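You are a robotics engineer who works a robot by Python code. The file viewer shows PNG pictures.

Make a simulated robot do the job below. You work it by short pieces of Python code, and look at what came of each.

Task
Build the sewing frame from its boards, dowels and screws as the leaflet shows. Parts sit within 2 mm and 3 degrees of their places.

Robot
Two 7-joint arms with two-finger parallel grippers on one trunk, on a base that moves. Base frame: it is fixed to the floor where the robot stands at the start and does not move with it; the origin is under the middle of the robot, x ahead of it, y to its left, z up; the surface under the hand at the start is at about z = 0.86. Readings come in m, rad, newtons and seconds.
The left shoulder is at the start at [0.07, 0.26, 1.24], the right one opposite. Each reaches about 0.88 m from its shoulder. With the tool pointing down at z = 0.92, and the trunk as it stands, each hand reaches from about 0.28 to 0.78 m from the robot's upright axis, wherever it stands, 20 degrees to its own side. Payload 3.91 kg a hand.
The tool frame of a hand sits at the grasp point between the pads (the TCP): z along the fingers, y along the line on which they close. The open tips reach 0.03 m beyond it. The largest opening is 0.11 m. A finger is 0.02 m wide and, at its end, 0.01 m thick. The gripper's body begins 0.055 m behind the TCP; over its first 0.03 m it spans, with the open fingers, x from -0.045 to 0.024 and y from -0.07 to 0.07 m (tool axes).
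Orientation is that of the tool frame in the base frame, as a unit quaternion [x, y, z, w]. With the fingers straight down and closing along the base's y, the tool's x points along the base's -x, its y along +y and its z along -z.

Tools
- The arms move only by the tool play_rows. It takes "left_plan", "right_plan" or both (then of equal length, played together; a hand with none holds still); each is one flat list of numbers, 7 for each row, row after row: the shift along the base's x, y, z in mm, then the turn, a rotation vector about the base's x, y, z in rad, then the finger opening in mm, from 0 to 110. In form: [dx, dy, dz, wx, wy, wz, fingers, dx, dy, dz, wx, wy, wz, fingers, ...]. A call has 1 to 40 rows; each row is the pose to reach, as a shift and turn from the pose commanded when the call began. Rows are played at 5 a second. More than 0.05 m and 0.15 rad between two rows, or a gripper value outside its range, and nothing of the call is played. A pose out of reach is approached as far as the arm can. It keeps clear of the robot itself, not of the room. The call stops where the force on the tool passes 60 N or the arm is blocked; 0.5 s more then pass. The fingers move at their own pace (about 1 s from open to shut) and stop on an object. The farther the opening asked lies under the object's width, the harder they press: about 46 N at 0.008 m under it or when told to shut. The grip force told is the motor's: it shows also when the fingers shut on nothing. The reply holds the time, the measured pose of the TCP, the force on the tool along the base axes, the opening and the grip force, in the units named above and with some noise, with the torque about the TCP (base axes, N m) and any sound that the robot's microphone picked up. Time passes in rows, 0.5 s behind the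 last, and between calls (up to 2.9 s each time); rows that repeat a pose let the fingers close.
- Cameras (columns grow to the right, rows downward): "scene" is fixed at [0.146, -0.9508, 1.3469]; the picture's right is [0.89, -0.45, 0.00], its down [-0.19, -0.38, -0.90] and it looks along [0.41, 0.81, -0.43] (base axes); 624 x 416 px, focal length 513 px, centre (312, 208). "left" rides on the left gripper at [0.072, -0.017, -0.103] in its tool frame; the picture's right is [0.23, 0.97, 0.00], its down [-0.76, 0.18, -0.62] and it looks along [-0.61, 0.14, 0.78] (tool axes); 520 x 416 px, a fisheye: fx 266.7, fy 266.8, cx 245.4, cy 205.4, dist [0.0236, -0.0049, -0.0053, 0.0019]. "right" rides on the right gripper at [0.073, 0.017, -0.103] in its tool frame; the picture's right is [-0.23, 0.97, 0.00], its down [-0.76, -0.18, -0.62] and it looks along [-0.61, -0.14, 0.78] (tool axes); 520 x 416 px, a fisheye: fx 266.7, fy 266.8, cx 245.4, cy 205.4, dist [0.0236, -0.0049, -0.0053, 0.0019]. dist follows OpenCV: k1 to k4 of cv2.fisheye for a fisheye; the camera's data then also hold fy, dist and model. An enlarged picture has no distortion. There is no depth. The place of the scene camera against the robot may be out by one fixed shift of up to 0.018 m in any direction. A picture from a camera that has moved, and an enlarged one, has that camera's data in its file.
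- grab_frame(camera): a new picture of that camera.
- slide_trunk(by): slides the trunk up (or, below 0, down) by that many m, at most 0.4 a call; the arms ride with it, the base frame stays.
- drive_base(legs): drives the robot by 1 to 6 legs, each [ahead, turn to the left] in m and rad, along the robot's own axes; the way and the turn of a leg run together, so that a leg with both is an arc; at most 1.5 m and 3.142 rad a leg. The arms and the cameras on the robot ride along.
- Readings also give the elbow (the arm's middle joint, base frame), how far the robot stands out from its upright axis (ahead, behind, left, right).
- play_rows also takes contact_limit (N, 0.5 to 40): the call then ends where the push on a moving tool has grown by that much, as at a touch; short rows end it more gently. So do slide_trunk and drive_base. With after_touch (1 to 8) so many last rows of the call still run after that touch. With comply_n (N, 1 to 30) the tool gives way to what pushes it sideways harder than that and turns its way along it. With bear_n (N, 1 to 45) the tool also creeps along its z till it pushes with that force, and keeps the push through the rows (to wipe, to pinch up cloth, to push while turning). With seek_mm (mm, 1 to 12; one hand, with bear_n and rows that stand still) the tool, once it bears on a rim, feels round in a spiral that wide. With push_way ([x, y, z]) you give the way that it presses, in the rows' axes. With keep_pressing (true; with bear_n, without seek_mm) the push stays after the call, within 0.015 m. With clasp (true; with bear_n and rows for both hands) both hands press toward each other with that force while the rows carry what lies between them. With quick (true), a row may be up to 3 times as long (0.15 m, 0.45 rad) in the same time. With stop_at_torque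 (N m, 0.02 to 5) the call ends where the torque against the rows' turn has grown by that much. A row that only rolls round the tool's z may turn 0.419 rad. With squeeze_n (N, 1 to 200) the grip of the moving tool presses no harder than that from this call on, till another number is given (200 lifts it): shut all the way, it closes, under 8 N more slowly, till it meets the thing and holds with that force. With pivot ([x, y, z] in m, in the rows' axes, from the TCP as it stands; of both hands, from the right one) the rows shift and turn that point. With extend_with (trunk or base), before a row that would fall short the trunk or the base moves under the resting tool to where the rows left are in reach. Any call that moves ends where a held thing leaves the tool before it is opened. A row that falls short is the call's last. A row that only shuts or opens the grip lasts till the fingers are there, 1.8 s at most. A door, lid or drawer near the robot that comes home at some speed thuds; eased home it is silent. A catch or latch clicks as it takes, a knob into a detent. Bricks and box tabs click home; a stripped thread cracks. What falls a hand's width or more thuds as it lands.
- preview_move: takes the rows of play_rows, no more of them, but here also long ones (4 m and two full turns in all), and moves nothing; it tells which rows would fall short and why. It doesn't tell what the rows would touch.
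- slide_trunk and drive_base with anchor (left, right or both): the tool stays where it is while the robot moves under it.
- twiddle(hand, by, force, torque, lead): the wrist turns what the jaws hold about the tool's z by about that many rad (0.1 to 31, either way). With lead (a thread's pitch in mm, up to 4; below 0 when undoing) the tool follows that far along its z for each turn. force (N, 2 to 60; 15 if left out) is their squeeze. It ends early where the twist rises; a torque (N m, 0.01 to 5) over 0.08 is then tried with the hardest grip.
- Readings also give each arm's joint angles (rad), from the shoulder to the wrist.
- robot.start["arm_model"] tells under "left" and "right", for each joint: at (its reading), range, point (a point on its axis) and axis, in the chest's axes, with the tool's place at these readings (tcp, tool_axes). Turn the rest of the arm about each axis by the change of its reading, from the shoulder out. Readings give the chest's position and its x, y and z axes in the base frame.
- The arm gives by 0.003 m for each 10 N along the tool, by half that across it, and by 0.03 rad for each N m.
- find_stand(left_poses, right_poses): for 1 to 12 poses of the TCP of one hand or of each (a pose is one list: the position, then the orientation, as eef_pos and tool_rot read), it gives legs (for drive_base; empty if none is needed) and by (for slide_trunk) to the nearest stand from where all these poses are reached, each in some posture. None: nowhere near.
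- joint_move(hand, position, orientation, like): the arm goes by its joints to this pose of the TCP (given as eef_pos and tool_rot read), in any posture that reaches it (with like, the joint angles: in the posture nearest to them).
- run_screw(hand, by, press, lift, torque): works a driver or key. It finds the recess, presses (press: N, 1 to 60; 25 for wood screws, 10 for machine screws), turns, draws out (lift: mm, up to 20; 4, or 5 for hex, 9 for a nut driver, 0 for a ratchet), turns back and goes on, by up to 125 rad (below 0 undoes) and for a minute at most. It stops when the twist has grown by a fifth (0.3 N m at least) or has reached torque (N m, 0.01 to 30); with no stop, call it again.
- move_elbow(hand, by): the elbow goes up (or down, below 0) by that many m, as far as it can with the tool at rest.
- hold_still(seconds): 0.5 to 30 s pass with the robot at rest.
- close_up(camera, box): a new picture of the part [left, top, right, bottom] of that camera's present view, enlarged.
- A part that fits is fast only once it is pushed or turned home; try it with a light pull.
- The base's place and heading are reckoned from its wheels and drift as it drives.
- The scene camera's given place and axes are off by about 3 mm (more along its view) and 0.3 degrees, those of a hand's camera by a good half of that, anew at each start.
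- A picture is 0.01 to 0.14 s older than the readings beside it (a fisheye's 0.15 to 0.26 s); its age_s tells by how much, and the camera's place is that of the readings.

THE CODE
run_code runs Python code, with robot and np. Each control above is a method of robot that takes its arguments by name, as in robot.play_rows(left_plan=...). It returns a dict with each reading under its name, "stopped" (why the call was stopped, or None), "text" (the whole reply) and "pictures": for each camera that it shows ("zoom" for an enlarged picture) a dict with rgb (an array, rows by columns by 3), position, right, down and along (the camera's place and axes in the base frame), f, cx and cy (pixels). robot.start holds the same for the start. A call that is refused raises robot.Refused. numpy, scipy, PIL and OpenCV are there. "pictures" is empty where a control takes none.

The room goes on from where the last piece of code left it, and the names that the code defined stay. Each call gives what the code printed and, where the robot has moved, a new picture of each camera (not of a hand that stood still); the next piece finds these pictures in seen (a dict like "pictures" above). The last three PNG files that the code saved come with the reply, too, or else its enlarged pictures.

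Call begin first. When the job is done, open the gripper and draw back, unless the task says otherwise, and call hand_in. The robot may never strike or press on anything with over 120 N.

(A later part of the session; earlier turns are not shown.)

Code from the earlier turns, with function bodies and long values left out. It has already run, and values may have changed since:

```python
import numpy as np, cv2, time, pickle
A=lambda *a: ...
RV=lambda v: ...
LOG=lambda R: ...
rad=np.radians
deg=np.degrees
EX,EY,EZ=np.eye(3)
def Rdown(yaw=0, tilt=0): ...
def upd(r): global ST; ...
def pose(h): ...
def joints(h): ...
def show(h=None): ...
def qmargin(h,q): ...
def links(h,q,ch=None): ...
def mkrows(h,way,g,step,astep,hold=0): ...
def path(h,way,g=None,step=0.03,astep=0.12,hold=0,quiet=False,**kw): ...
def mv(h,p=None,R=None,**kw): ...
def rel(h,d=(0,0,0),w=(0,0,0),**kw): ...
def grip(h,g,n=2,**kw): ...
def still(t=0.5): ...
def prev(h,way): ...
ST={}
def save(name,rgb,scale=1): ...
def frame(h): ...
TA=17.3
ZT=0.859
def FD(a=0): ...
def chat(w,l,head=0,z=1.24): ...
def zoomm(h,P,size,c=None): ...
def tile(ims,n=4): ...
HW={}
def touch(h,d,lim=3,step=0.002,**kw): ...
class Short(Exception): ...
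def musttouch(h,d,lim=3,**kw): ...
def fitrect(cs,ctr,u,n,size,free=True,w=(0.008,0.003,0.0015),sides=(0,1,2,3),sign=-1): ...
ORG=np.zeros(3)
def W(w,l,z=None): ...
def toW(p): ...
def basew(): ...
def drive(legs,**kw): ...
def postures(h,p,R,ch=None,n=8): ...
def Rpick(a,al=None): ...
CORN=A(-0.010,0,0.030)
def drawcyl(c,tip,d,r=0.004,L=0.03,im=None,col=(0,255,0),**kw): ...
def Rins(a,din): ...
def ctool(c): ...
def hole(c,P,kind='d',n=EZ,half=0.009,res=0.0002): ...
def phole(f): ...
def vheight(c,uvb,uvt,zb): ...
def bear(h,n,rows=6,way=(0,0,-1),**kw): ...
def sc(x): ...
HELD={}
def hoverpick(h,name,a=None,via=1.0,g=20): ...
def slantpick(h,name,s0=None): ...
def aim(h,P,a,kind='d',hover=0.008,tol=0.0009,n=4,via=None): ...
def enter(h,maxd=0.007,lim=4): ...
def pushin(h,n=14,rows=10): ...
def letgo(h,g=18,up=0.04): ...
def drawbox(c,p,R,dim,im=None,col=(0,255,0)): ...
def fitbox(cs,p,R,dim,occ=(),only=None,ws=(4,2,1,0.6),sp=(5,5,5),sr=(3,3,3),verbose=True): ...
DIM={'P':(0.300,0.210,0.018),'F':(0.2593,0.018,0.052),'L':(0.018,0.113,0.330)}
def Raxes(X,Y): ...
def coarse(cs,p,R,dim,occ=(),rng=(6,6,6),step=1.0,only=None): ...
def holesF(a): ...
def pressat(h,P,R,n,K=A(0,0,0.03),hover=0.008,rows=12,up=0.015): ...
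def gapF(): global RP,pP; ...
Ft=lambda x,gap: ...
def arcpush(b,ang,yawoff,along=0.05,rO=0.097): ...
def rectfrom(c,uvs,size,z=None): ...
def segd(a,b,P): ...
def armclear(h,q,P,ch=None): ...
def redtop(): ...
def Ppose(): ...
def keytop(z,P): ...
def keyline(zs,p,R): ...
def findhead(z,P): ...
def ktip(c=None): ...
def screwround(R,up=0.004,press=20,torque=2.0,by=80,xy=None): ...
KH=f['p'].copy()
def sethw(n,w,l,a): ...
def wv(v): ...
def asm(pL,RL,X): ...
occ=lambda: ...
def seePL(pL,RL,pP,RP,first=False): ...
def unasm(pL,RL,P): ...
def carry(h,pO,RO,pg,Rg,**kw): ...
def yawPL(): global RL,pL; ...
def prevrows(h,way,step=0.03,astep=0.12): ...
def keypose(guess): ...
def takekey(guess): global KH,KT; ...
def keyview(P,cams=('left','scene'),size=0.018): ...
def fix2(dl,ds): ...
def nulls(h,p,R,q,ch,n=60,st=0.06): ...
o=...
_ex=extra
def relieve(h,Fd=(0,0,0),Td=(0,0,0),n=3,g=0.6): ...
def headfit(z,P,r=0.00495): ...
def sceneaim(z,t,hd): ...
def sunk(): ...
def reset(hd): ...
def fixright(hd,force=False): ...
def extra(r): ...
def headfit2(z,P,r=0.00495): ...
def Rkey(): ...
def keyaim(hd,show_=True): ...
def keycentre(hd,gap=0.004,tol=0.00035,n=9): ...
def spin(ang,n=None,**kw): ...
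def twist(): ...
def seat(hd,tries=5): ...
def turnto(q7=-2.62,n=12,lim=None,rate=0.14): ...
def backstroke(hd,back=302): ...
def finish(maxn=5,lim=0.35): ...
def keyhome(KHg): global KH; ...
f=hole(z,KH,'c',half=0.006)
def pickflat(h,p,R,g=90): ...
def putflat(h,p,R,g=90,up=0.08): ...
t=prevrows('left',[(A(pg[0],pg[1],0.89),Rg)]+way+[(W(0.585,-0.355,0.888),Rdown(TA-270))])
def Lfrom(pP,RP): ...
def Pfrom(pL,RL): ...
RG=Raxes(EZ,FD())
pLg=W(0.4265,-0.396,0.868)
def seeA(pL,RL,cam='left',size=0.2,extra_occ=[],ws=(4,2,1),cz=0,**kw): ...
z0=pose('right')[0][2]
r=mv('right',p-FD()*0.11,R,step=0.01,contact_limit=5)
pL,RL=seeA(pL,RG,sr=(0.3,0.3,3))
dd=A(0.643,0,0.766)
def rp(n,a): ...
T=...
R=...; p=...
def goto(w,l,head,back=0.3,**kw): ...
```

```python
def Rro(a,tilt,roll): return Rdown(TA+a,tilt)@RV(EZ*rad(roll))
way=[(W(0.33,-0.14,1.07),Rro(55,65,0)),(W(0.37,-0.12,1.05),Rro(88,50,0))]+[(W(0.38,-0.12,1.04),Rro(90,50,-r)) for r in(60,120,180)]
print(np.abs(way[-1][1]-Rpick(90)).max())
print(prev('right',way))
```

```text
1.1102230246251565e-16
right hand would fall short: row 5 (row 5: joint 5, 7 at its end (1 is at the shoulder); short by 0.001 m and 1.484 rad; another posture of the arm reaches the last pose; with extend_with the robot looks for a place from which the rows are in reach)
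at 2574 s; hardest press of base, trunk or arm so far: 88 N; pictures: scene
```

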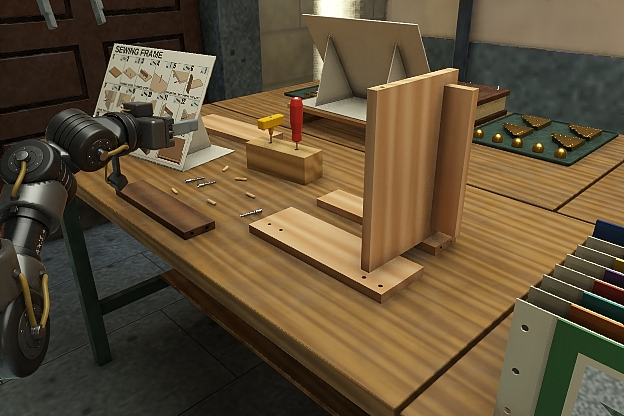

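```python
path('right',way[:2],g=20); print(joints('right').round(2),toW(A(ST['right_elbow'])))
r=upd(robot.move_elbow(hand='right',by=0.12)); print(extra(r),joints('right').round(2),toW(A(ST['right_elbow'])))
print(prev('right',way[2:]))
```

```text
[ 1.19  0.57 -1.37  1.76 -0.84  0.1   1.06] [ 0.223  -0.5163  1.2213]
 [ 1.62  0.51 -2.1   1.8  -0.23  0.2   1.3 ] [ 0.2537 -0.504   1.3361]
right hand would fall short: row 3 (row 3: joint 5, 7 at its end (1 is at the shoulder); short by 0.002 m and 0.908 rad; another posture of the arm reaches the last pose; with extend_with the robot looks for a place from which the rows are in reach)
at 2578 s; hardest press of base, trunk or arm so far: 88 N; pictures: scene, right
```

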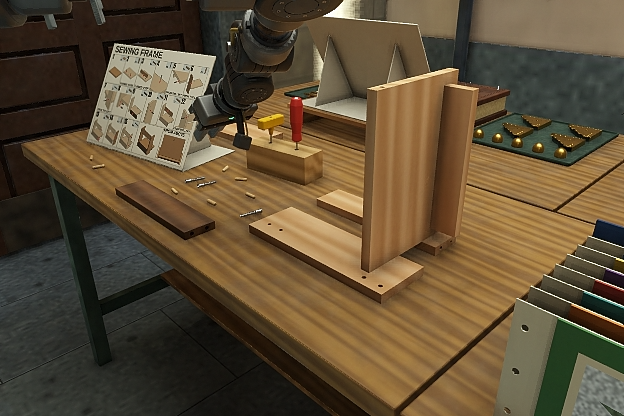

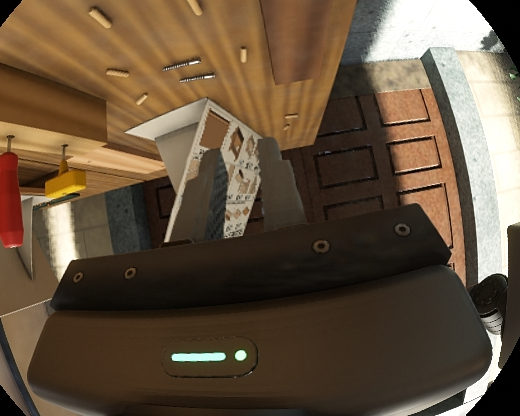

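```python
way=[(W(0.38,-0.12,1.04),Rro(90,50,r)) for r in(60,120,180)]
t=prev('right',way); print(t); assert t.startswith('every')
path('right',way); print(joints('right').round(2),toW(A(ST['right_elbow'])))
o=hoverpick('right','d2',via=0.98); save('a.png',o['im']); print(joints('right').round(2),toW(A(ST['right_elbow'])),armclear('right',joints('right'),W(0.404,-0.5,1.17)))
```

```text
right hand would fall short: row 3 (row 3: joint 5, 7 at its end (1 is at the shoulder); short by 0.001 m and 0.908 rad; another posture of the arm reaches the last pose; with extend_with the robot looks for a place from which the rows are in reach)
Traceback (most recent call last):
  File "code235", line 2, in <module>
    t=prev('right',way); print(t); assert t.startswith('every')
                                          ~~~~~~~~~~~~^^^^^^^^^
AssertionError
at 2578 s; hardest press of base, trunk or arm so far: 88 N; pictures: scene
```

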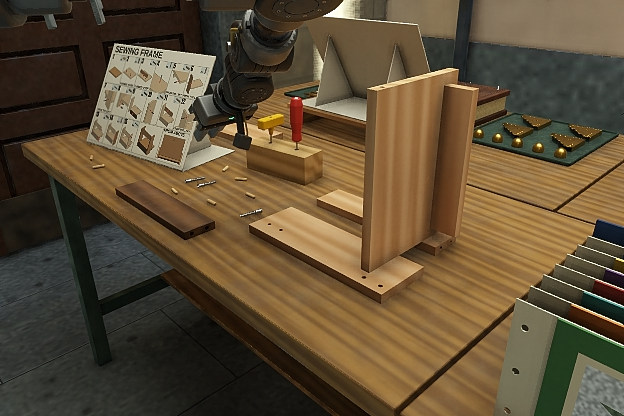

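```python
for sg in(-1,1):
    way=[(W(0.38,-0.12,1.04),Rro(90,50,sg*r)) for r in(60,120,180)]
    t=prevrows('right',way); print(sg,t)
    if t.startswith('every'): break
assert t.startswith('every')
path('right',way); print(joints('right').round(2),toW(A(ST['right_elbow'])))
o=hoverpick('right','d2',via=0.98); save('a.png',o['im']); print(joints('right').round(2),toW(A(ST['right_elbow'])),armclear('right',joints('right'),W(0.404,-0.5,1.17)))
```

```text
-1 right hand would fall short: row 27 (row 27: joint 5, 7 at its end (1 is at the shoulder); short by 0.002 m and 0.908 rad; another posture of the arm reaches the last pose; with extend_with the robot looks for a place from which the rows are in reach)
1 right hand would fall short: row 20, 21, 22, 23, 24, 25, 26, 27 (row 20: joint 5, 7 at its end (1 is at the shoulder); short by 0.001 m and 0.087 rad; another posture of the arm reaches the last pose; with extend_with the robot looks for a place from which the rows are in reach)
Traceback (most recent call last):
  File "code236", line 5, in <module>
    assert t.startswith('every')
           ~~~~~~~~~~~~^^^^^^^^^
AssertionError
at 2578 s; hardest press of base, trunk or arm so far: 88 N; pictures: scene
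```

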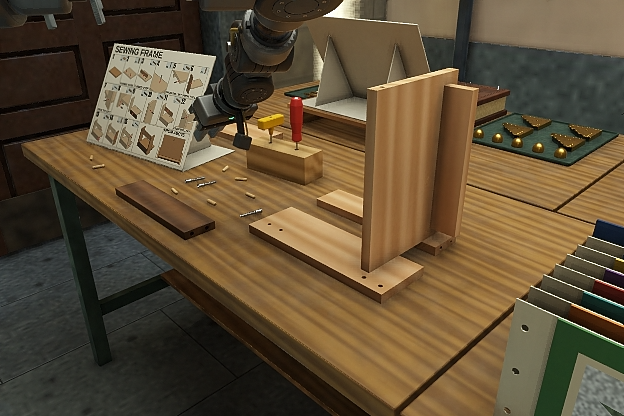

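```python
def flat(h,rows,g,ref=None):
    p0,R0=ref if ref is not None else pose(h); out=[]; last=np.zeros(3)
    for (p,R) in rows:
        w=LOG(R@R0.T); n=np.linalg.norm(w)
        if n>0.3:
            w2=w-2*np.pi*w/n
            if np.linalg.norm(w2-last)<np.linalg.norm(w-last): w=w2
        last=w; out+=list((p-p0)*1000)+list(w)+[g]
    return [float(x) for x in out]
way=[(W(0.38,-0.12,1.04),Rro(90,50,-r)) for r in(60,120,180)]
t=prevrows('right',way); print(t); assert t.startswith('every')
path('right',way); print(joints('right').round(2),toW(A(ST['right_elbow'])))
o=hoverpick('right','d2',via=0.98); save('a.png',o['im']); print(joints('right').round(2),toW(A(ST['right_elbow'])),armclear('right',joints('right'),W(0.404,-0.5,1.17)))
```

```text
every row is in reach
[ 1.66  0.46 -2.21  1.73 -0.13  0.28 -1.83] [ 0.2642 -0.4847  1.3489]
d2 [ 0.3915 -0.0535  0.863 ] 91.5 0.54
[ 1.4   0.38 -2.18  1.44 -0.12  0.36 -2.  ] [ 0.2636 -0.4584  1.2593] [0.099, 0.085, 0.148, 0.212]
at 2587 s; hardest press of base, trunk or arm so far: 88 N; pictures: scene, right, a.png
```

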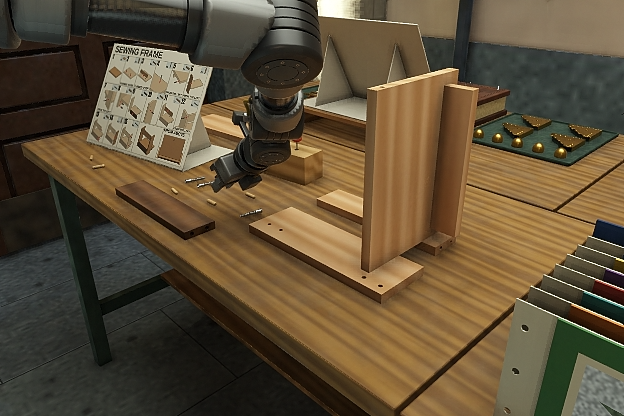

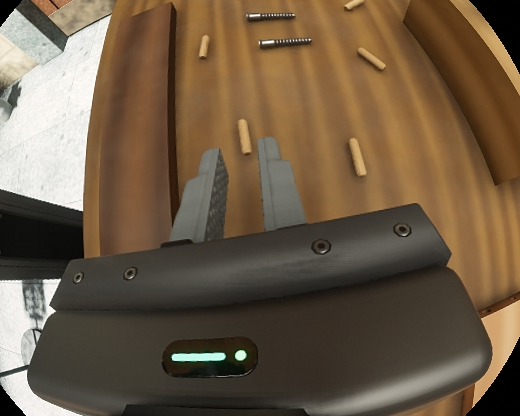

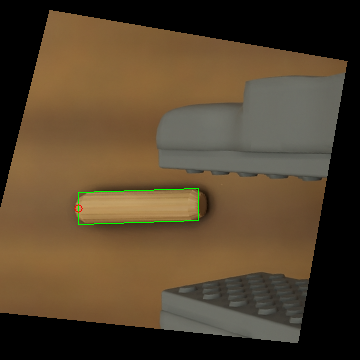

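```python
def shiftframe(dw,dl,keep=()):
    global ORG,pL,KH
    d=FD()*dw+FD(90)*dl; ORG=ORG+d; pL=pL+d; KH=KH+d
    for n in HW:
        if n not in keep: HW[n]['p']=HW[n]['p']+d
shiftframe(-0.0065,0.0105,keep=('d2',))
im=slantpick('right','d2'); save('b.png',im)
def toins(h,P,a,a0=90,zv=1.03):
    H=HELD[h]; R=Rins(a,H['d']); t=deg(np.arctan2(H['d'][0],H['d'][2])); p=pose(h)[0]; pe=A(P)+EZ*0.06-R@H['tip']; pw=toW(p)
    m=W(0.33,-0.25,zv)
    return [(A(p[0],p[1],zv),Rpick(a0))]+[(m,Rro(a0,50,-120)),(m,Rro(a0,45,-60)),(W(0.32,-0.35,zv),Rro((a0+a)/2,t,0)),(A(*(pe-FD()*0.05)[:2],zv-0.02),R),(pe,R)]
H1=asm(pL,RL,(18,17.7,50)); H2=asm(pL,RL,(18,17.7,16))
way=toins('right',H1,20)
def pathchk(h,way,**kw):
    """plays the way piece by piece, each previewed first"""
    for wp in way:
        t=prevrows(h,[wp])
        if not t.startswith('every'): raise Short(t)
        mv(h,*wp,**kw)
rows=mkrows('right',way,0,0.04,0.15); print(len(rows),robot.preview_move(right_plan=flat('right',rows[::2],0))['text'])
```

```text
off along -0.0 side -0.2
  corner z 0.8591 s 6.4
  gap 0.0063
36 every row is in reach
at 2595 s; hardest press of base, trunk or arm so far: 88 N; pictures: scene, right, b.png
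```

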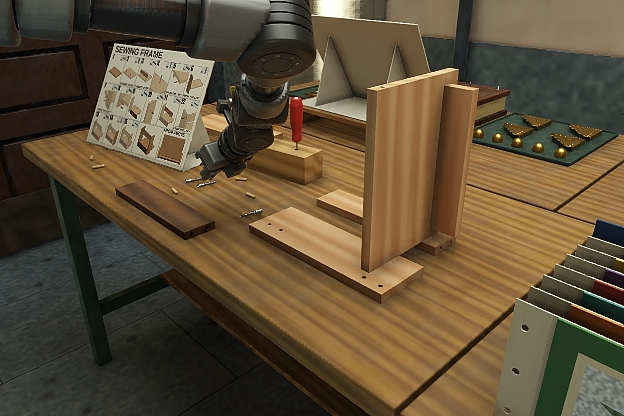

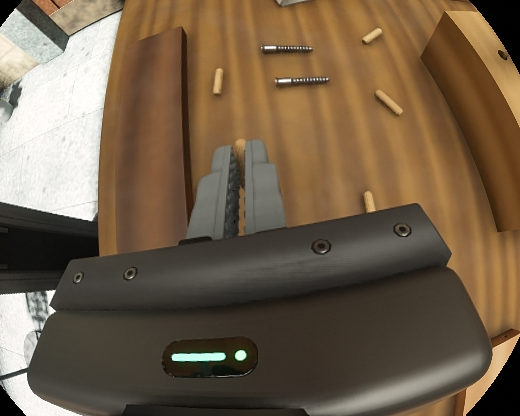

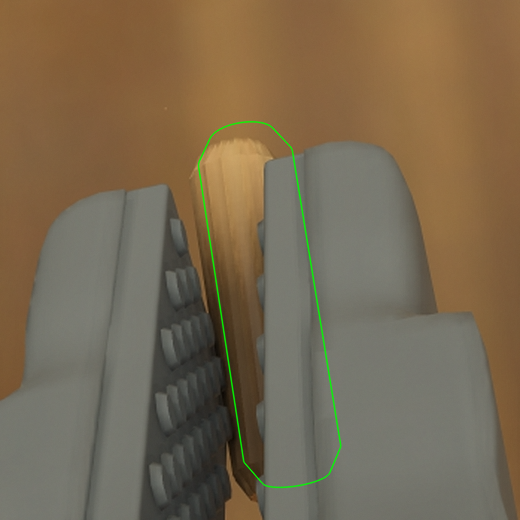

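```python
H=HELD['right']; H['tip']=H['tip']-H['d']*0.0016+A(0,-0.00095,0)
def toins(h,P,a,a0=90,zv=1.02):
    H=HELD[h]; R=Rins(a,H['d']); t=deg(np.arctan2(H['d'][0],H['d'][2])); p=pose(h)[0]; pe=A(P)+EZ*0.05-R@H['tip']
    return [(A(p[0],p[1],zv-0.02),Rpick(a0)),(W(0.33,-0.14,zv),Rro(a0-10,48,-120)),(W(0.30,-0.2,zv),Rro(a0-25,45,-60)),(W(0.30,-0.32,zv),Rro((a0+a)/2-10,t,0)),(A(*(pe-FD()*0.05)[:2],zv-0.03),R),(pe,R)]
def clearP(h):
    q=joints(h); return min(min(armclear(h,q,asm(pL,RL,(x,y,61)))) for x in(100,200,318) for y in(32,100))
way=toins('right',H1,20)
for wp in way:
    pathchk('right',[wp]); print(joints('right').round(2),toW(A(ST['right_elbow'])).round(2),clearP('right'))
still(0.6); c=frame('right'); z=zoomm('right',(H1+H2)/2,0.04,c)
for X in(H1,H2): phole(hole(z,X,'d',half=0.012))
print(toW(H1),toW(H2)); save('a.png',z['rgb'])
```

```text
[ 1.51  0.37 -2.1   1.6  -0.21  0.26 -1.89] [ 0.28 -0.46  1.3 ] 0.097
[ 1.46  0.62 -1.94  2.   -0.36 -0.11 -0.78] [ 0.24 -0.55  1.28] 0.104
[ 1.41  0.8  -1.88  2.23 -0.45 -0.39  0.41] [ 0.19 -0.6   1.27] 0.131
[ 1.42  1.08 -1.9   2.31 -0.5  -0.5   1.58] [ 0.11 -0.66  1.29] 0.148
[ 1.42  1.42 -1.97  2.08 -0.35 -0.34  1.54] [-0.01 -0.71  1.3 ] 0.13
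[ 1.37  1.28 -1.96  1.92 -0.3  -0.3   1.55] [ 0.04 -0.69  1.29] 0.081
hole [ 0.3952 -0.5157  0.8761] by size [ 0.3962 -0.5156  0.8753] dia 7.857 score 1.0 res 0.039
hole [ 0.3951 -0.5495  0.8763] by size [ 0.3967 -0.5495  0.875 ] dia 7.825 score 1.0 res 0.007
[ 0.3891 -0.5099  0.8761] [ 0.389  -0.5439  0.8763]
at 2607 s; hardest press of base, trunk or arm so far: 88 N; pictures: scene, right, a.png
```

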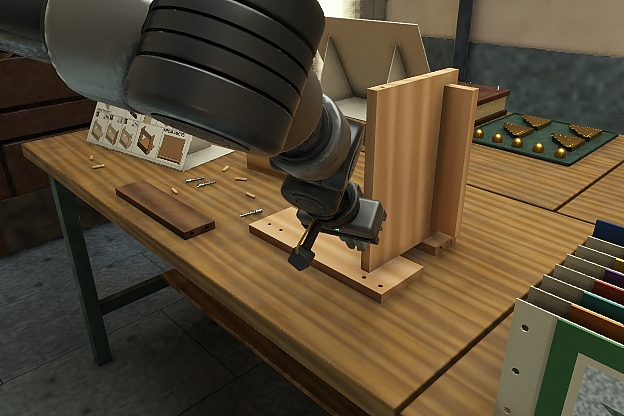

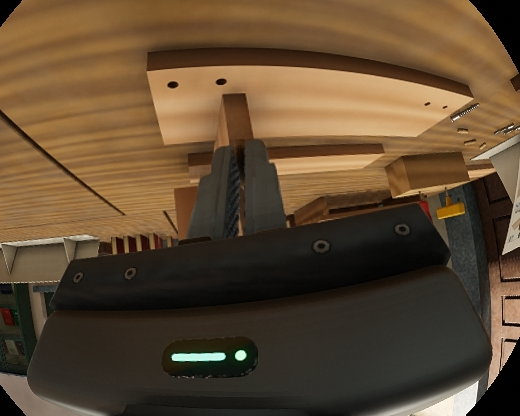

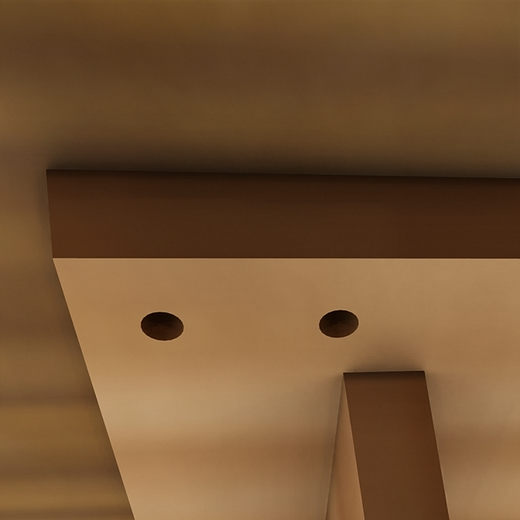

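```python
f1=hole(z,H1,'d',half=0.012); d=f1['p']-H1; pL=pL+A(d[0],d[1],0); H1=asm(pL,RL,(18,17.7,50)); H2=asm(pL,RL,(18,17.7,16))
im=aim('right',H1,20); save('a.png',im); d=enter('right'); save('b.png',zoomm('scene',H1+EZ*0.01,0.03)['rgb']); print(joints('right').round(2))
```

```text
hole-tip [  1.5  -0.7 -12.9] dia 7.87 sc 1.00 z 0.8757
  hole-tip [  0.5  -0.6 -10.1] dia 7.87 sc 1.00 z 0.8754
  touch True depth 4.9 [-0.13, 0.01, -0.12]
[ 1.26  1.2  -2.02  1.77 -0.13 -0.26  1.49]
at 2615 s; hardest press of base, trunk or arm so far: 88 N; pictures: scene, right, a.png, b.png
```

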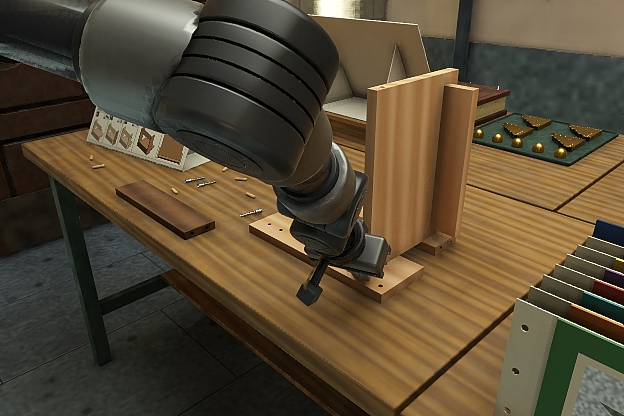

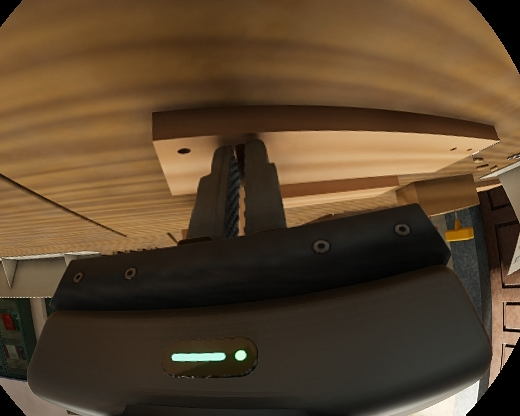

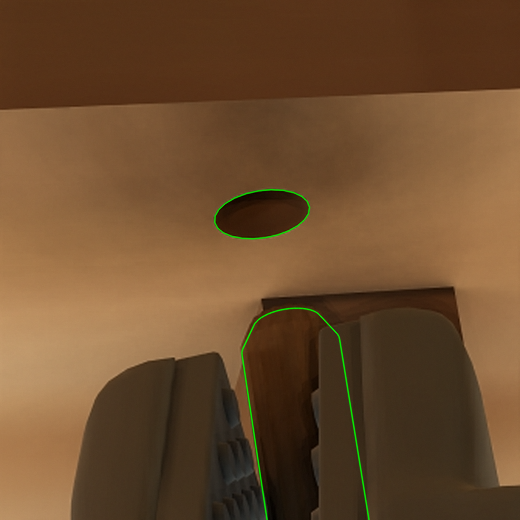

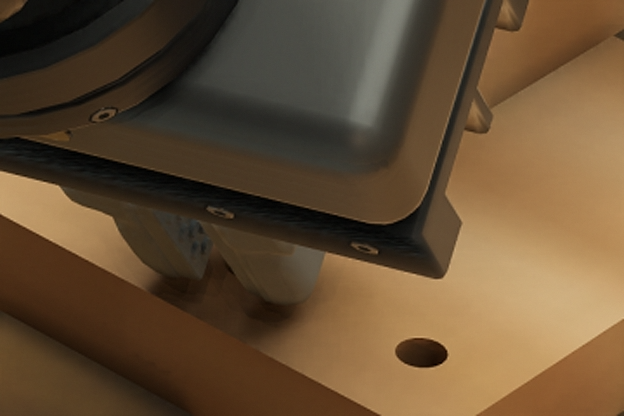

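```python
pushin('right'); Hh=HELD['right']['hole'].copy(); letgo('right',16,0.035)
def pressdowel(h,P,a,tilt=50,n=32,out=0.021,back=0.001):
    grip(h,0,1); R=Rdown(TA+a,tilt); K=A(0.009,0,0.029); top=A(P)+EZ*out-FD(a)*back
    t=prevrows(h,[(top+EZ*0.025-R@K,R),(top-EZ*0.006-R@K,R)]); assert t.startswith('every'),t
    mv(h,top+EZ*0.025-R@K-FD(a)*0.01,R); r=mv(h,top+EZ*0.008-R@K,R,step=0.006,hold=1,contact_limit=4); assert r['stopped'] is None
    still(0.5); c=frame(h); pc,Rc=ctool(c); e=top-(pc+Rc@K); e[2]=0
    if np.linalg.norm(e)>0.001: rel(h,e,hold=1)
    musttouch(h,(0,0,-0.02),3,step=0.001); hh=lambda:((pose(h)[0]+pose(h)[1]@K)[2]-P[2])*1000
    h0=hh(); bear(h,n*0.5,6); bear(h,n,10); h1=hh(); F=ST.get(h+'_mean force'); bear(h,2,7); h2=hh()
    print('  press: top at %.1f -> %.1f -> %.1f'%(h0,h1,h2),F,joints(h).round(2)); rel(h,EZ*0.03-FD(a)*0.015,step=0.01); still(0.5)
pressdowel('right',Hh,5)
save('a.png',zoomm('right',Hh+EZ*0.01,0.025)['rgb'])
```

```text
pushed depth 7.0 [-2.02, -1.86, 11.81]
  eased depth 6.7 [-0.9, -0.8, 1.2]
  [right] stopped in row 5 (right hand): the force on the tool passed its limit at 92 N (the readings are from after the stop); the commanded pose is now the measured one
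Traceback (most recent call last):
  File "code241", line 11, in <module>
    pressdowel('right',Hh,5)
    ~~~~~~~~~~^^^^^^^^^^^^^^
  File "code241", line 9, in pressdowel
    h0=hh(); bear(h,n*0.5,6); bear(h,n,10); h1=hh(); F=ST.get(h+'_mean force'); bear(h,2,7); h2=hh()
                              ~~~~^^^^^^^^
Short: stopped in row 5 (right hand): the force on the tool passed its limit at 92 N (the readings are from after the stop); the commanded pose is now the measured one
at 2629 s; hardest force stop 92 N; hardest press of base, trunk or arm so far: 88 N; pictures: scene, right
```

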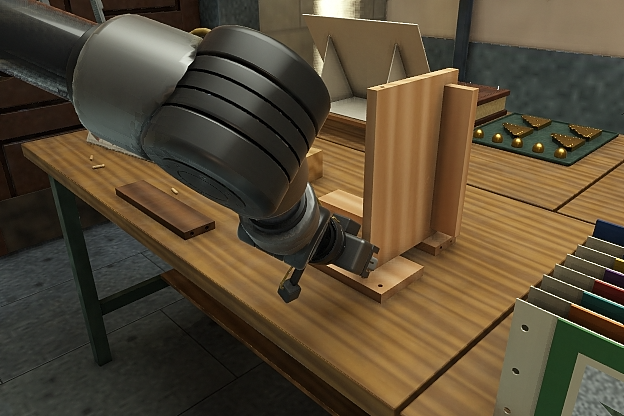

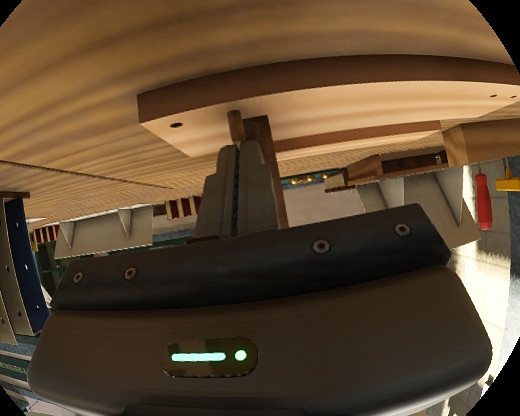

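```python
def extra(r): return ' | '.join(s for s in _ex(r).split(' | ') if s and not s.startswith('stops so far') and s not in('hardest press of base, trunk or arm so far: 88 N','hardest force stop 92 N'))
print(ST['text'][-500:]); show('right'); p,R=pose('right'); print(toW(p+R@A(0.009,0,0.029)),toW(Hh))
rel('right',EZ*0.012-FD()*0.012,step=0.006,contact_limit=5); still(0.6)
c=frame('right'); z=zoomm('right',Hh+EZ*0.01,0.03,c); im=drawcyl(z,Hh+EZ*0.018,EZ,0.004,0.018); save('a.png',im,1.4)
z1=zoomm('right',asm(pL,RL,(18,50,90)),0.12,c); save('b.png',drawbox(z1,*Pfrom(pL,RL),DIM['P'],drawbox(z1,pL,RL,DIM['L'])),1.4)
```

```text
left (down, up): [-0.833, 0.107]
robot x, y, heading: [-0.11, -0.0942, 0.254]
stands out: [0.563, 0.284, 0.635, 0.678]
chest position: [-0.1086, -0.0941, 1.3218]
chest axes: [[0.9679, 0.2512, -0.0002], [-0.2512, 0.9679, 0.0007], [0.0003, -0.0006, 1.0]]
hardest press of base, trunk or arm so far: 88 N
stops so far: 4, the hardest at 92 N
stopped in row 5 (right hand): the force on the tool passed its limit at 92 N (the readings are from after the stop); the commanded pose is now the measured one
right p [ 0.5119 -0.3638  0.9205] z [ 0.727  0.306 -0.615] x [-0.568 -0.237 -0.788] F [-1.3, 1.8, 1.6] T [0.03, 0.03, 0.0] gap 0.0055 gf 14.4 q [ 1.13  1.19 -2.    1.88  0.22 -0.55  1.5 ]
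[ 0.3967 -0.5138  0.8956] [ 0.3971 -0.5142  0.8754]
  [right] stopped in row 2 (right hand): the force on the tool changed by as much as was asked; the commanded pose now lies on the row's line, as far along as the tool got
at 2630 s; hardest press of base, trunk or arm so far: 88 N; pictures: scene, a.png, b.png
```

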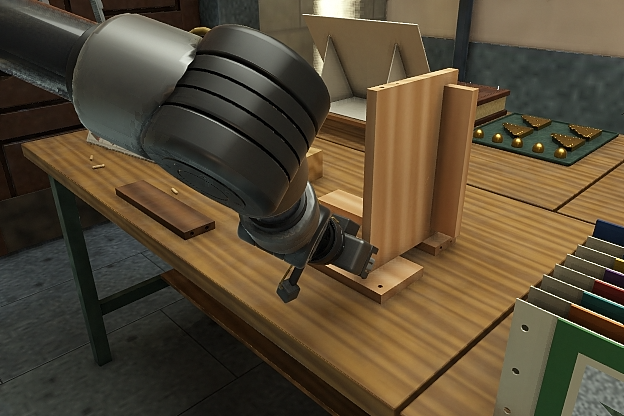

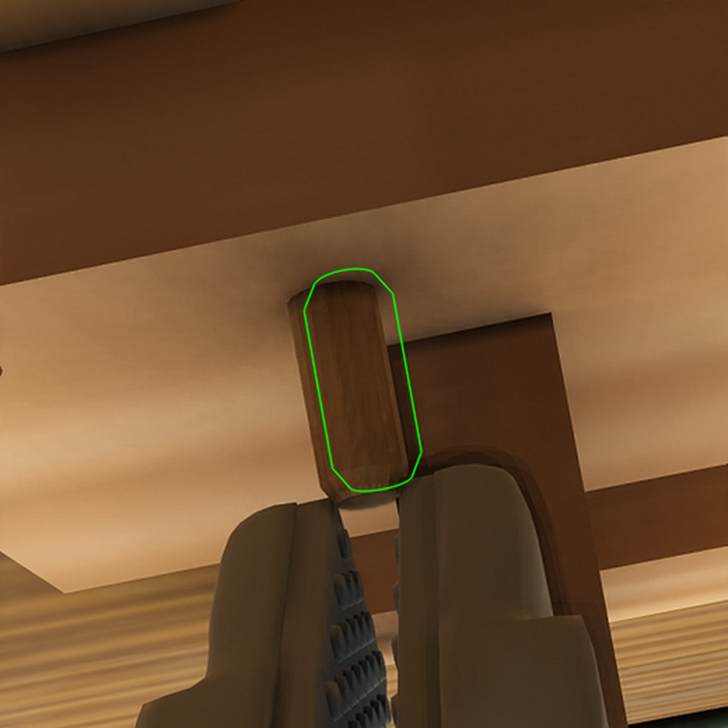

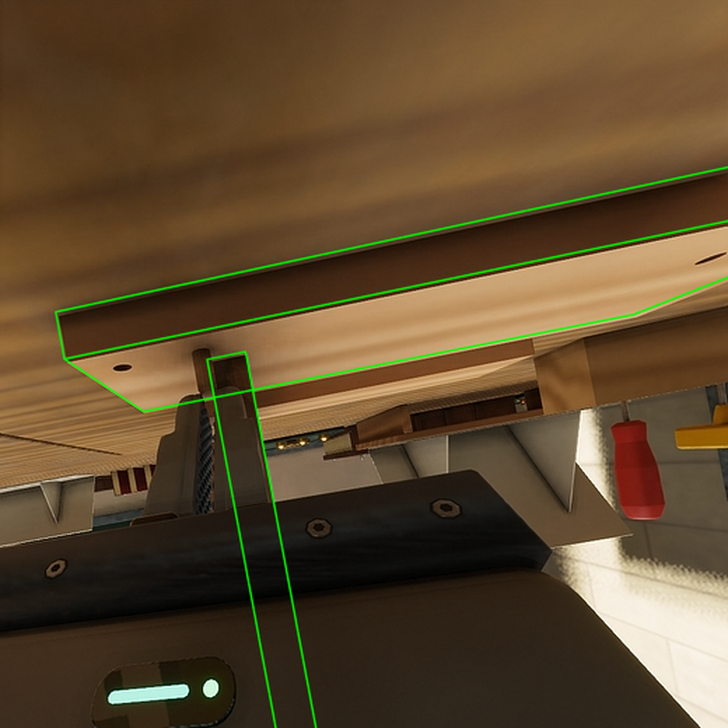

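```python
grip('right',16,1); rel('right',EZ*0.02-FD()*0.02,step=0.006,contact_limit=6); still(0.6); show('right')
c=frame('right'); z=zoomm('right',Hh+EZ*0.008,0.03,c)
f=hole(z,asm(pL,RL,(18,17.7,16)),'d'); phole(f); Hb=f['p']+RL[:,2]*0.034
im=drawcyl(z,Hb+EZ*0.018,EZ,0.004,0.02); save('a.png',im,1.6)
```

```text
right p [ 0.4913 -0.3706  0.9402] z [ 0.727  0.296 -0.619] x [-0.574 -0.234 -0.785] F [-0.4, -0.2, -0.3] T [-0.01, 0.0, -0.01] gap 0.0164 gf 0.1 q [ 1.14  1.26 -1.98  1.98  0.19 -0.6   1.48]
Traceback (most recent call last):
  File "code243", line 3, in <module>
    f=hole(z,asm(pL,RL,(18,17.7,16)),'d'); phole(f); Hb=f['p']+RL[:,2]*0.034
                                           ~~~~~^^^
TypeError: 'NoneType' object is not subscriptable
at 2633 s; hardest press of base, trunk or arm so far: 88 N; pictures: scene, right, 2686_zoom.png
```

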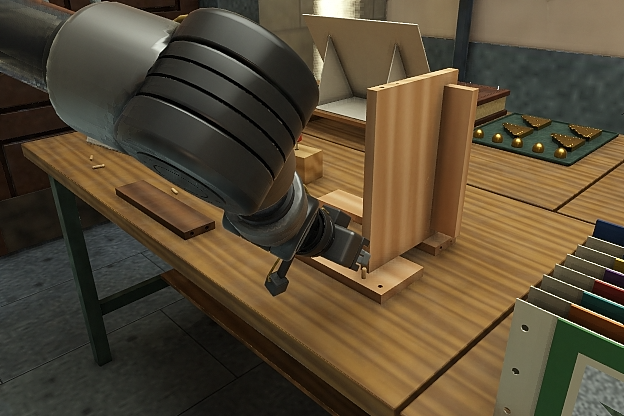

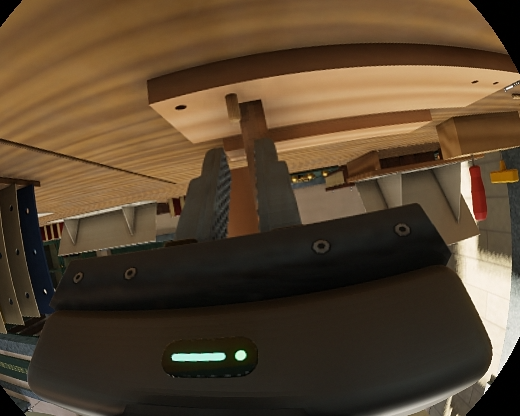

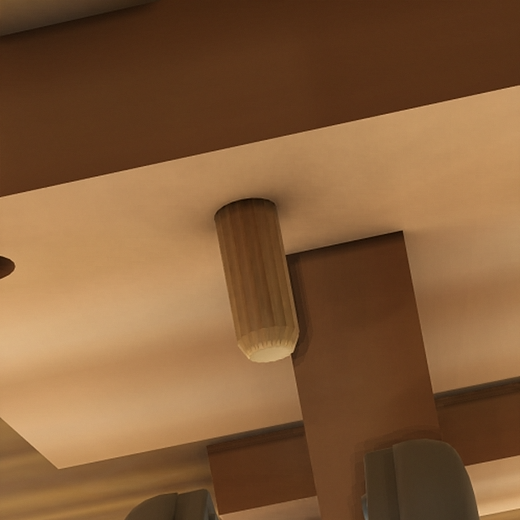

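```python
print(vheight(z,(246,212),(270,353.5),0.8755))
def topick(h,name,a0=90,zv=1.02):
    return [(A(*pose(h)[0][:2],zv-0.04)-FD()*0.04,None),(W(0.30,-0.32,zv),Rro(45,42,0)),(W(0.30,-0.2,zv),Rro(a0-25,45,-60)),(W(0.33,-0.14,zv),Rro(a0-10,48,-120)),(W(0.36,-0.12,zv),Rpick(a0))]
pathchk('right',topick('right','d4'))
o=hoverpick('right','d4',via=0.98); save('a.png',o['im']); print(joints('right').round(2),clearP('right'))
```

```text
(array([ 0.5263, -0.3585,  0.8755]), np.float64(17.908244231611146), array([ 1.8049, -0.3277]))
d4 [ 0.4822 -0.0973  0.863 ] 91.5 0.34
[ 1.37  0.33 -2.07  1.13 -0.24  0.6  -2.08] 0.068
at 2647 s; hardest press of base, trunk or arm so far: 88 N; pictures: scene, right, a.png
```

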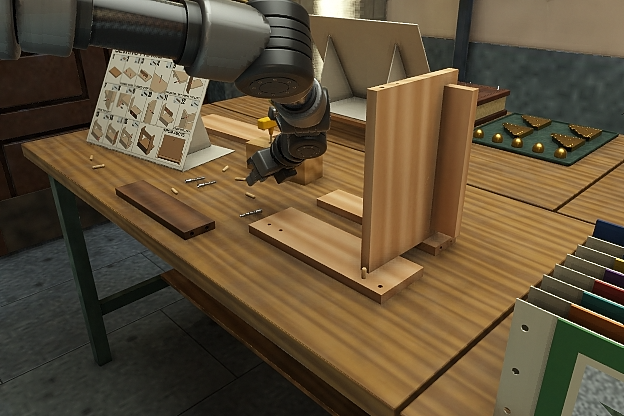

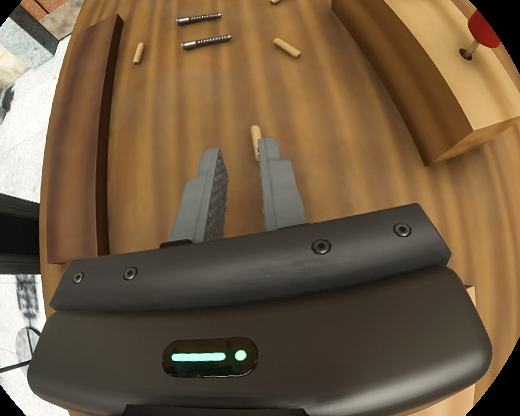

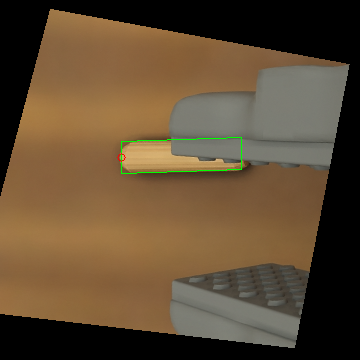

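```python
im=slantpick('right','d4'); save('b.png',im)
H=HELD['right']; H['tip']=H['tip']-H['d']*0.001+A(0,-0.00095,0)
pathchk('right',toins('right',H2,20))
im=aim('right',H2,20); save('a.png',im); d=enter('right'); print(joints('right').round(2))
```

```text
off along -0.5 side 1.7
  corner z 0.8591 s 6.5
  gap 0.0064
  hole-tip [  0.5   0.2 -11.4] dia 7.65 sc 1.00 z 0.8736
  touch True depth 3.6 [-0.66, -0.03, -0.97]
[ 1.13  1.24 -1.81  1.69 -0.22 -0.16  1.43]
at 2674 s; hardest press of base, trunk or arm so far: 88 N; pictures: scene, right, b.png, a.png
```

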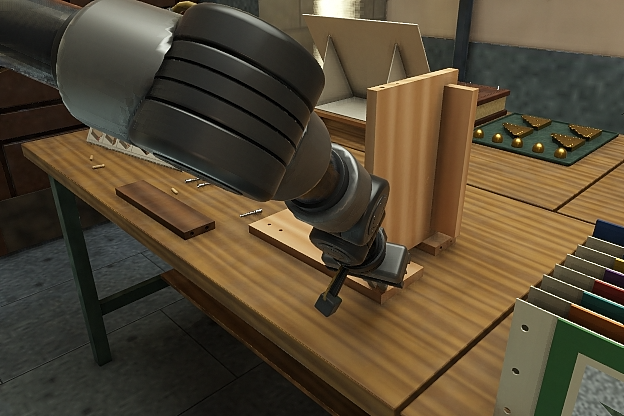

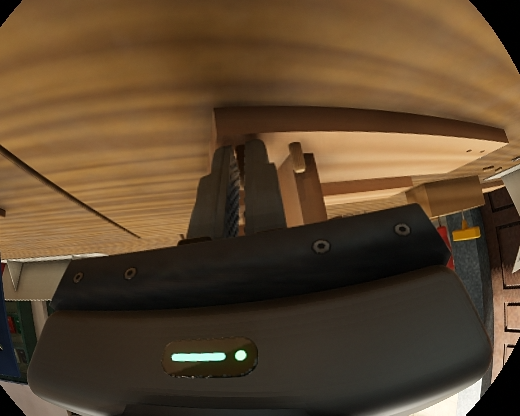

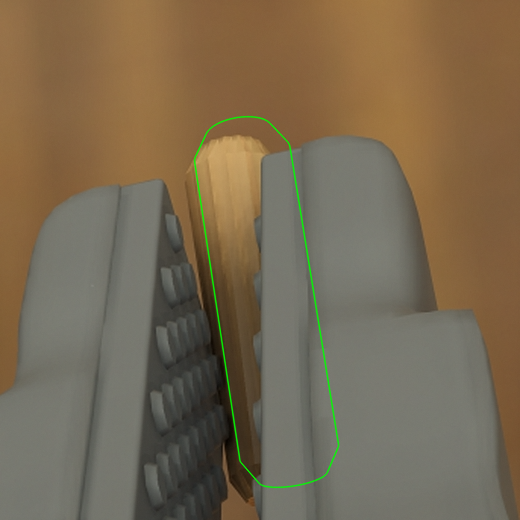

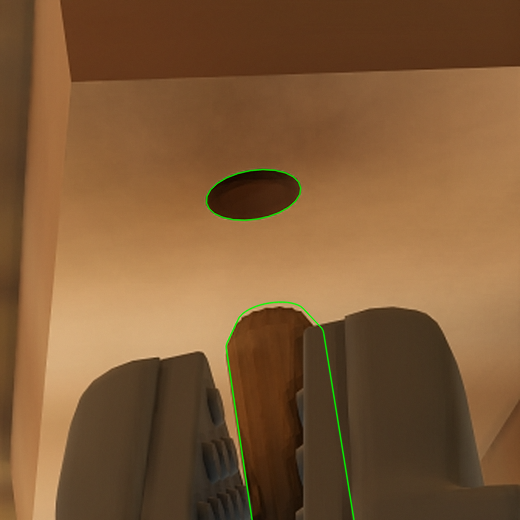

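```python
pushin('right'); Hh=HELD['right']['hole'].copy(); Hh[2]=0.8755; letgo('right',16,0.035)
def pressdowel(h,P,a,tilt=20,n=32,out=0.021,side=0.005,deep=0.016):
    grip(h,0,1); R=Rdown(TA+a,tilt); K=A(0.007 if tilt else 0,side,0.030); top=A(P)+EZ*out
    t=prevrows(h,[(top+EZ*0.025-R@K,R),(top-EZ*0.01-R@K,R)]); assert t.startswith('every'),t
    mv(h,top+EZ*0.025-R@K-FD(a)*0.005,R); r=mv(h,top+EZ*0.008-R@K,R,step=0.006,hold=1,contact_limit=4); assert r['stopped'] is None
    still(0.5); c=frame(h); pc,Rc=ctool(c); e=top-(pc+Rc@K); e[2]=0
    if np.linalg.norm(e)>0.001: rel(h,e,hold=1)
    musttouch(h,(0,0,-0.02),3,step=0.001); hh=lambda:((pose(h)[0]+pose(h)[1]@K)[2]-P[2])*1000
    h0=hh(); r=touch(h,(0,0,-deep-0.008),n,step=0.001); h1=hh()
    print('  press: top at %.1f -> %.1f'%(h0,h1),r['stopped'] is not None,ST[h+'_force'],ST[h+'_finger_gap'],joints(h).round(2)); rel(h,EZ*0.008,step=0.004); rel(h,EZ*0.025-FD(a)*0.015,step=0.01); still(0.5)
pressdowel('right',Hh,20,tilt=25)
z=zoomm('right',Hh+EZ*0.01+RL[:,2]*0.015,0.035); save('a.png',z['rgb'],1.5); save('b.png',zoomm('scene',Hh+EZ*0.01+RL[:,2]*0.015,0.035)['rgb'])
```

```text
pushed depth 7.4 [-1.89, -1.45, 11.81]
  eased depth 7.1 [0.2, 0.9, 3.6]
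  press: top at 28.3 -> 19.7 True [0.2, -0.6, 4.0] 0.0 [ 1.27  1.13 -1.73  1.59 -0.69 -0.14  1.55]
at 2692 s; hardest press of base, trunk or arm so far: 88 N; pictures: scene, right, a.png, b.png
```

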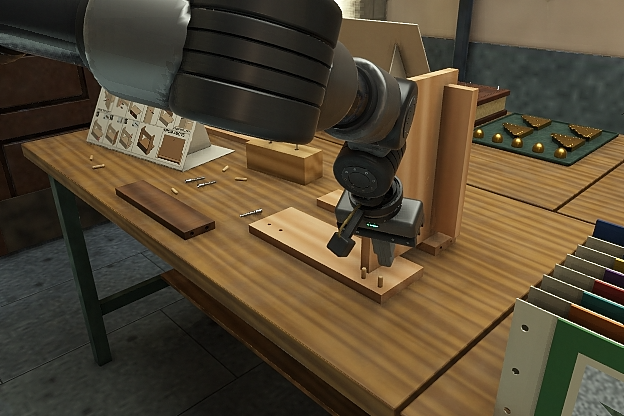

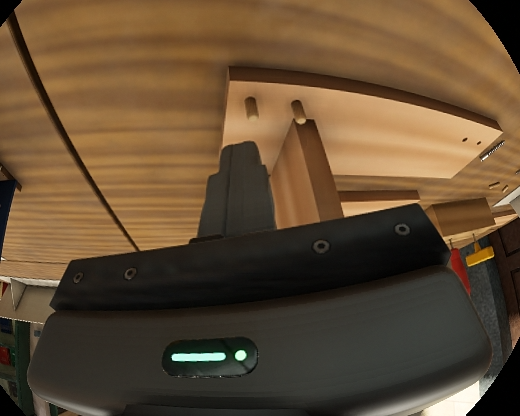

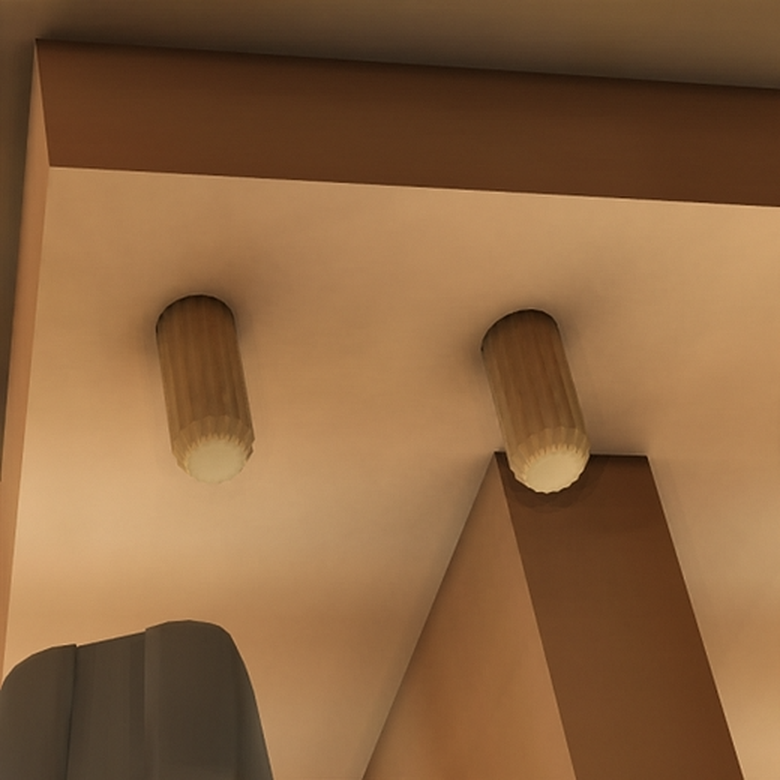

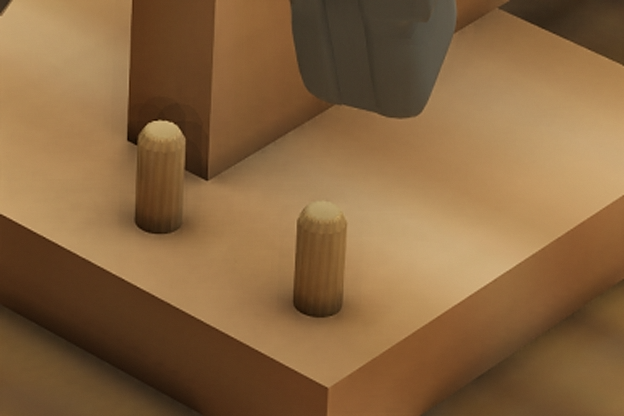

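```python
pathchk('right',topick('right','D')[:4]+[(W(0.31,-0.24,0.98),Rpick(90,50))],g=90); still(0.6)
c=frame('right'); z=zoomm('right',W(0.30,-0.02,0.877),0.13,c)
BD=fitrect([z],W(0.305,-0.02,0.877),FD(90),EZ,(0.3,0.068),free=True,sign=1); print(toW(BD['p']),BD['a'],BD['size'],BD['good'])
RD=np.stack([BD['u'],np.cross(EZ,BD['u']),EZ],1); pD,RD=fitbox([z],BD['p']-EZ*0.009,RD,(0.3,0.066,0.018),occ(),sr=(0.3,0.3,3)); print(toW(pD))
save('a.png',drawbox(z,pD,RD,(0.3,0.066,0.018)),1.4)
e1=pD-RD[:,0]*0.15; e2=pD+RD[:,0]*0.15
z1=zoomm('right',e1,0.04); z2=zoomm('left',e2,0.04); save('b.png',tile([z1['rgb'],z2['rgb']],2))
```

```text
[ 0.3047 -0.0275  0.877 ] 89.8524225547292 [0.3    0.0701] [0, 49, 44, 40]
  fit shift [ 1.  -1.9  9. ] turn [ 0.41  0.03 -0.08] 0-1+1:74/74 0+1+1:78/83 1-1-1:13/22 1+1-1:3/22 2-1-1:1/8 2-1+1:4/8
[ 0.3057 -0.0295  0.877 ]
at 2704 s; hardest press of base, trunk or arm so far: 88 N; pictures: scene, right, a.png, b.png
```

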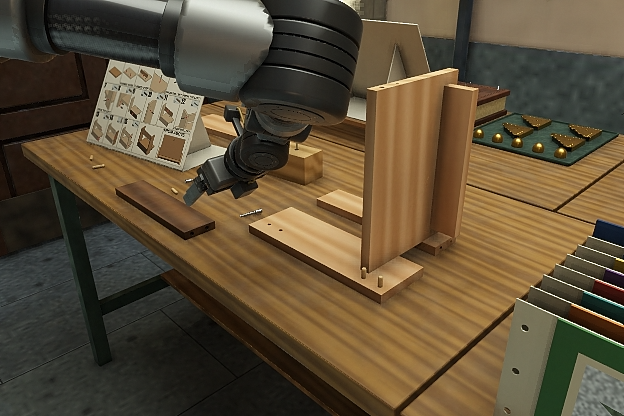

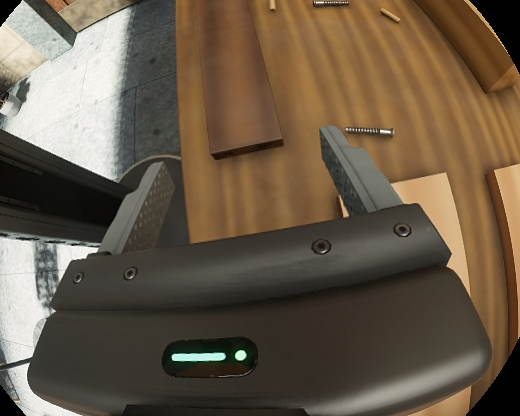

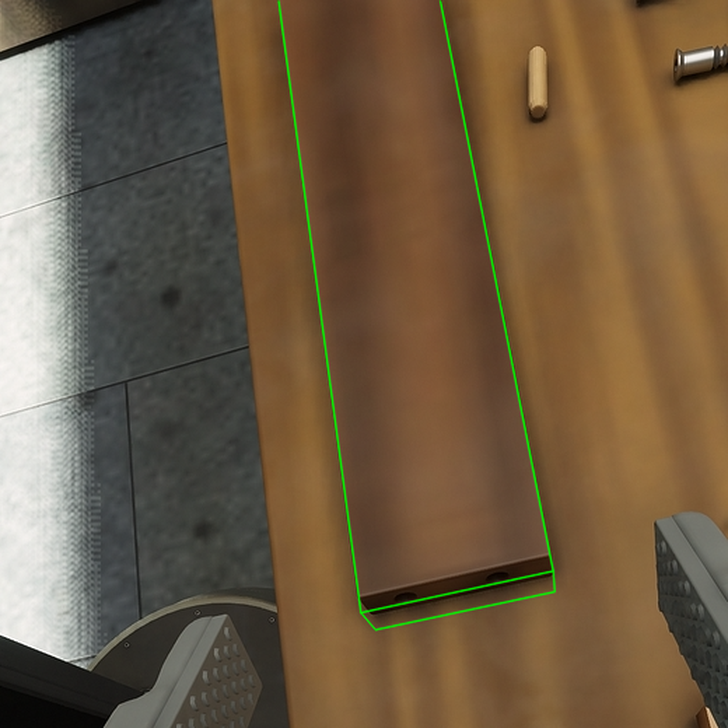

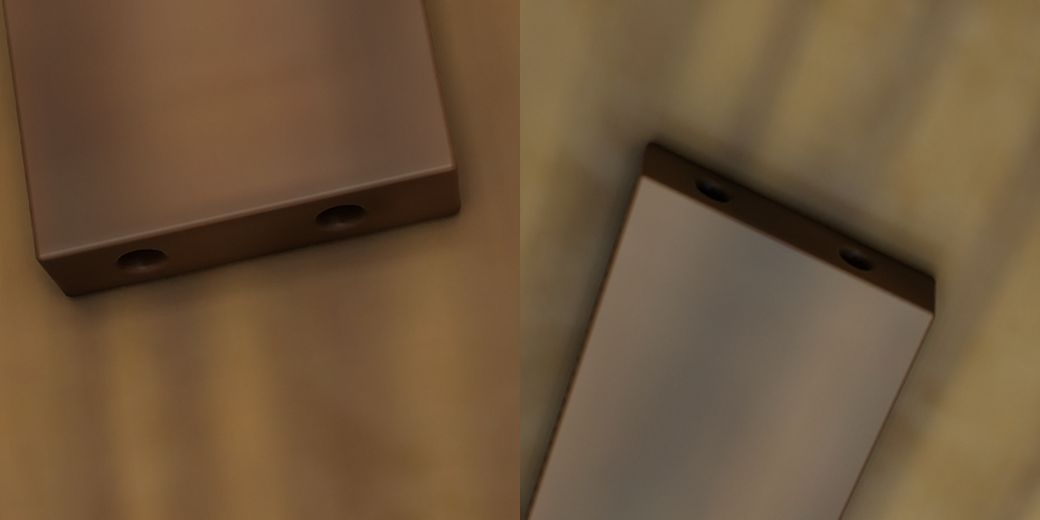

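```python
DIM['D']=(0.3,0.018,0.07)
RD=Raxes(-FD(89.85),-EZ); pD=W(0.3047,-0.0215,0.868)
pD,RD=fitbox([z],pD,RD,DIM['D'],occ(),sp=(5,8,0.3),sr=(0.1,0.1,3)); print(toW(pD))
def boardgrip(pB,RB,s=0.085):
    a=deg(np.arctan2(-RB[:,0]@FD(90),-RB[:,0]@FD())); R=Rpick(a); c=pB-RB[:,0]*(0.15-s); c[2]=ZT; return c-R@CORN,R
pg,Rg=boardgrip(pD,RD); print(toW(pg))
way=[(pg+EZ*0.07-FD(90)*0.04,Rg),(pg+EZ*0.04,Rg)]; print(prevrows('right',way+[(pg,Rg)])); path('right',way,g=92,hold=1); still(0.6)
c=frame('right'); z=zoomm('right',pD-RD[:,0]*0.1,0.07,c)
pD,RD=fitbox([z,c],pD,RD,DIM['D'],occ(),sp=(5,5,0.5),sr=(0.1,0.1,3)); print(toW(pD)); save('a.png',drawbox(z,pD,RD,DIM['D']),1.4); print(joints('right').round(2),toW(A(ST['right_elbow'])))
```

```text
fit shift [ 0.3  1.6 -0.4] turn [ 0.03 -0.02 -0.15] 0-1-1:39/86 0-1+1:42/76 1-1+1:0/8 1+1+1:8/8 2+1-1:23/23 2+1+1:23/23
[ 0.305  -0.0199  0.8676]
[0.3052 0.0286 0.8859]
every row is in reach
  fit shift [-1.1  1.1 -1.1] turn [-0.06 -0.02  0.06] 0-1-1:51/64 0-1+1:27/64 2-1-1:32/46
[ 0.3039 -0.0187  0.8665]
[ 1.18  0.18 -1.84  1.61 -0.38 -0.1  -2.  ] [ 0.2699 -0.3917  1.1757]
at 2707 s; hardest press of base, trunk or arm so far: 88 N; pictures: scene, right, a.png
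```

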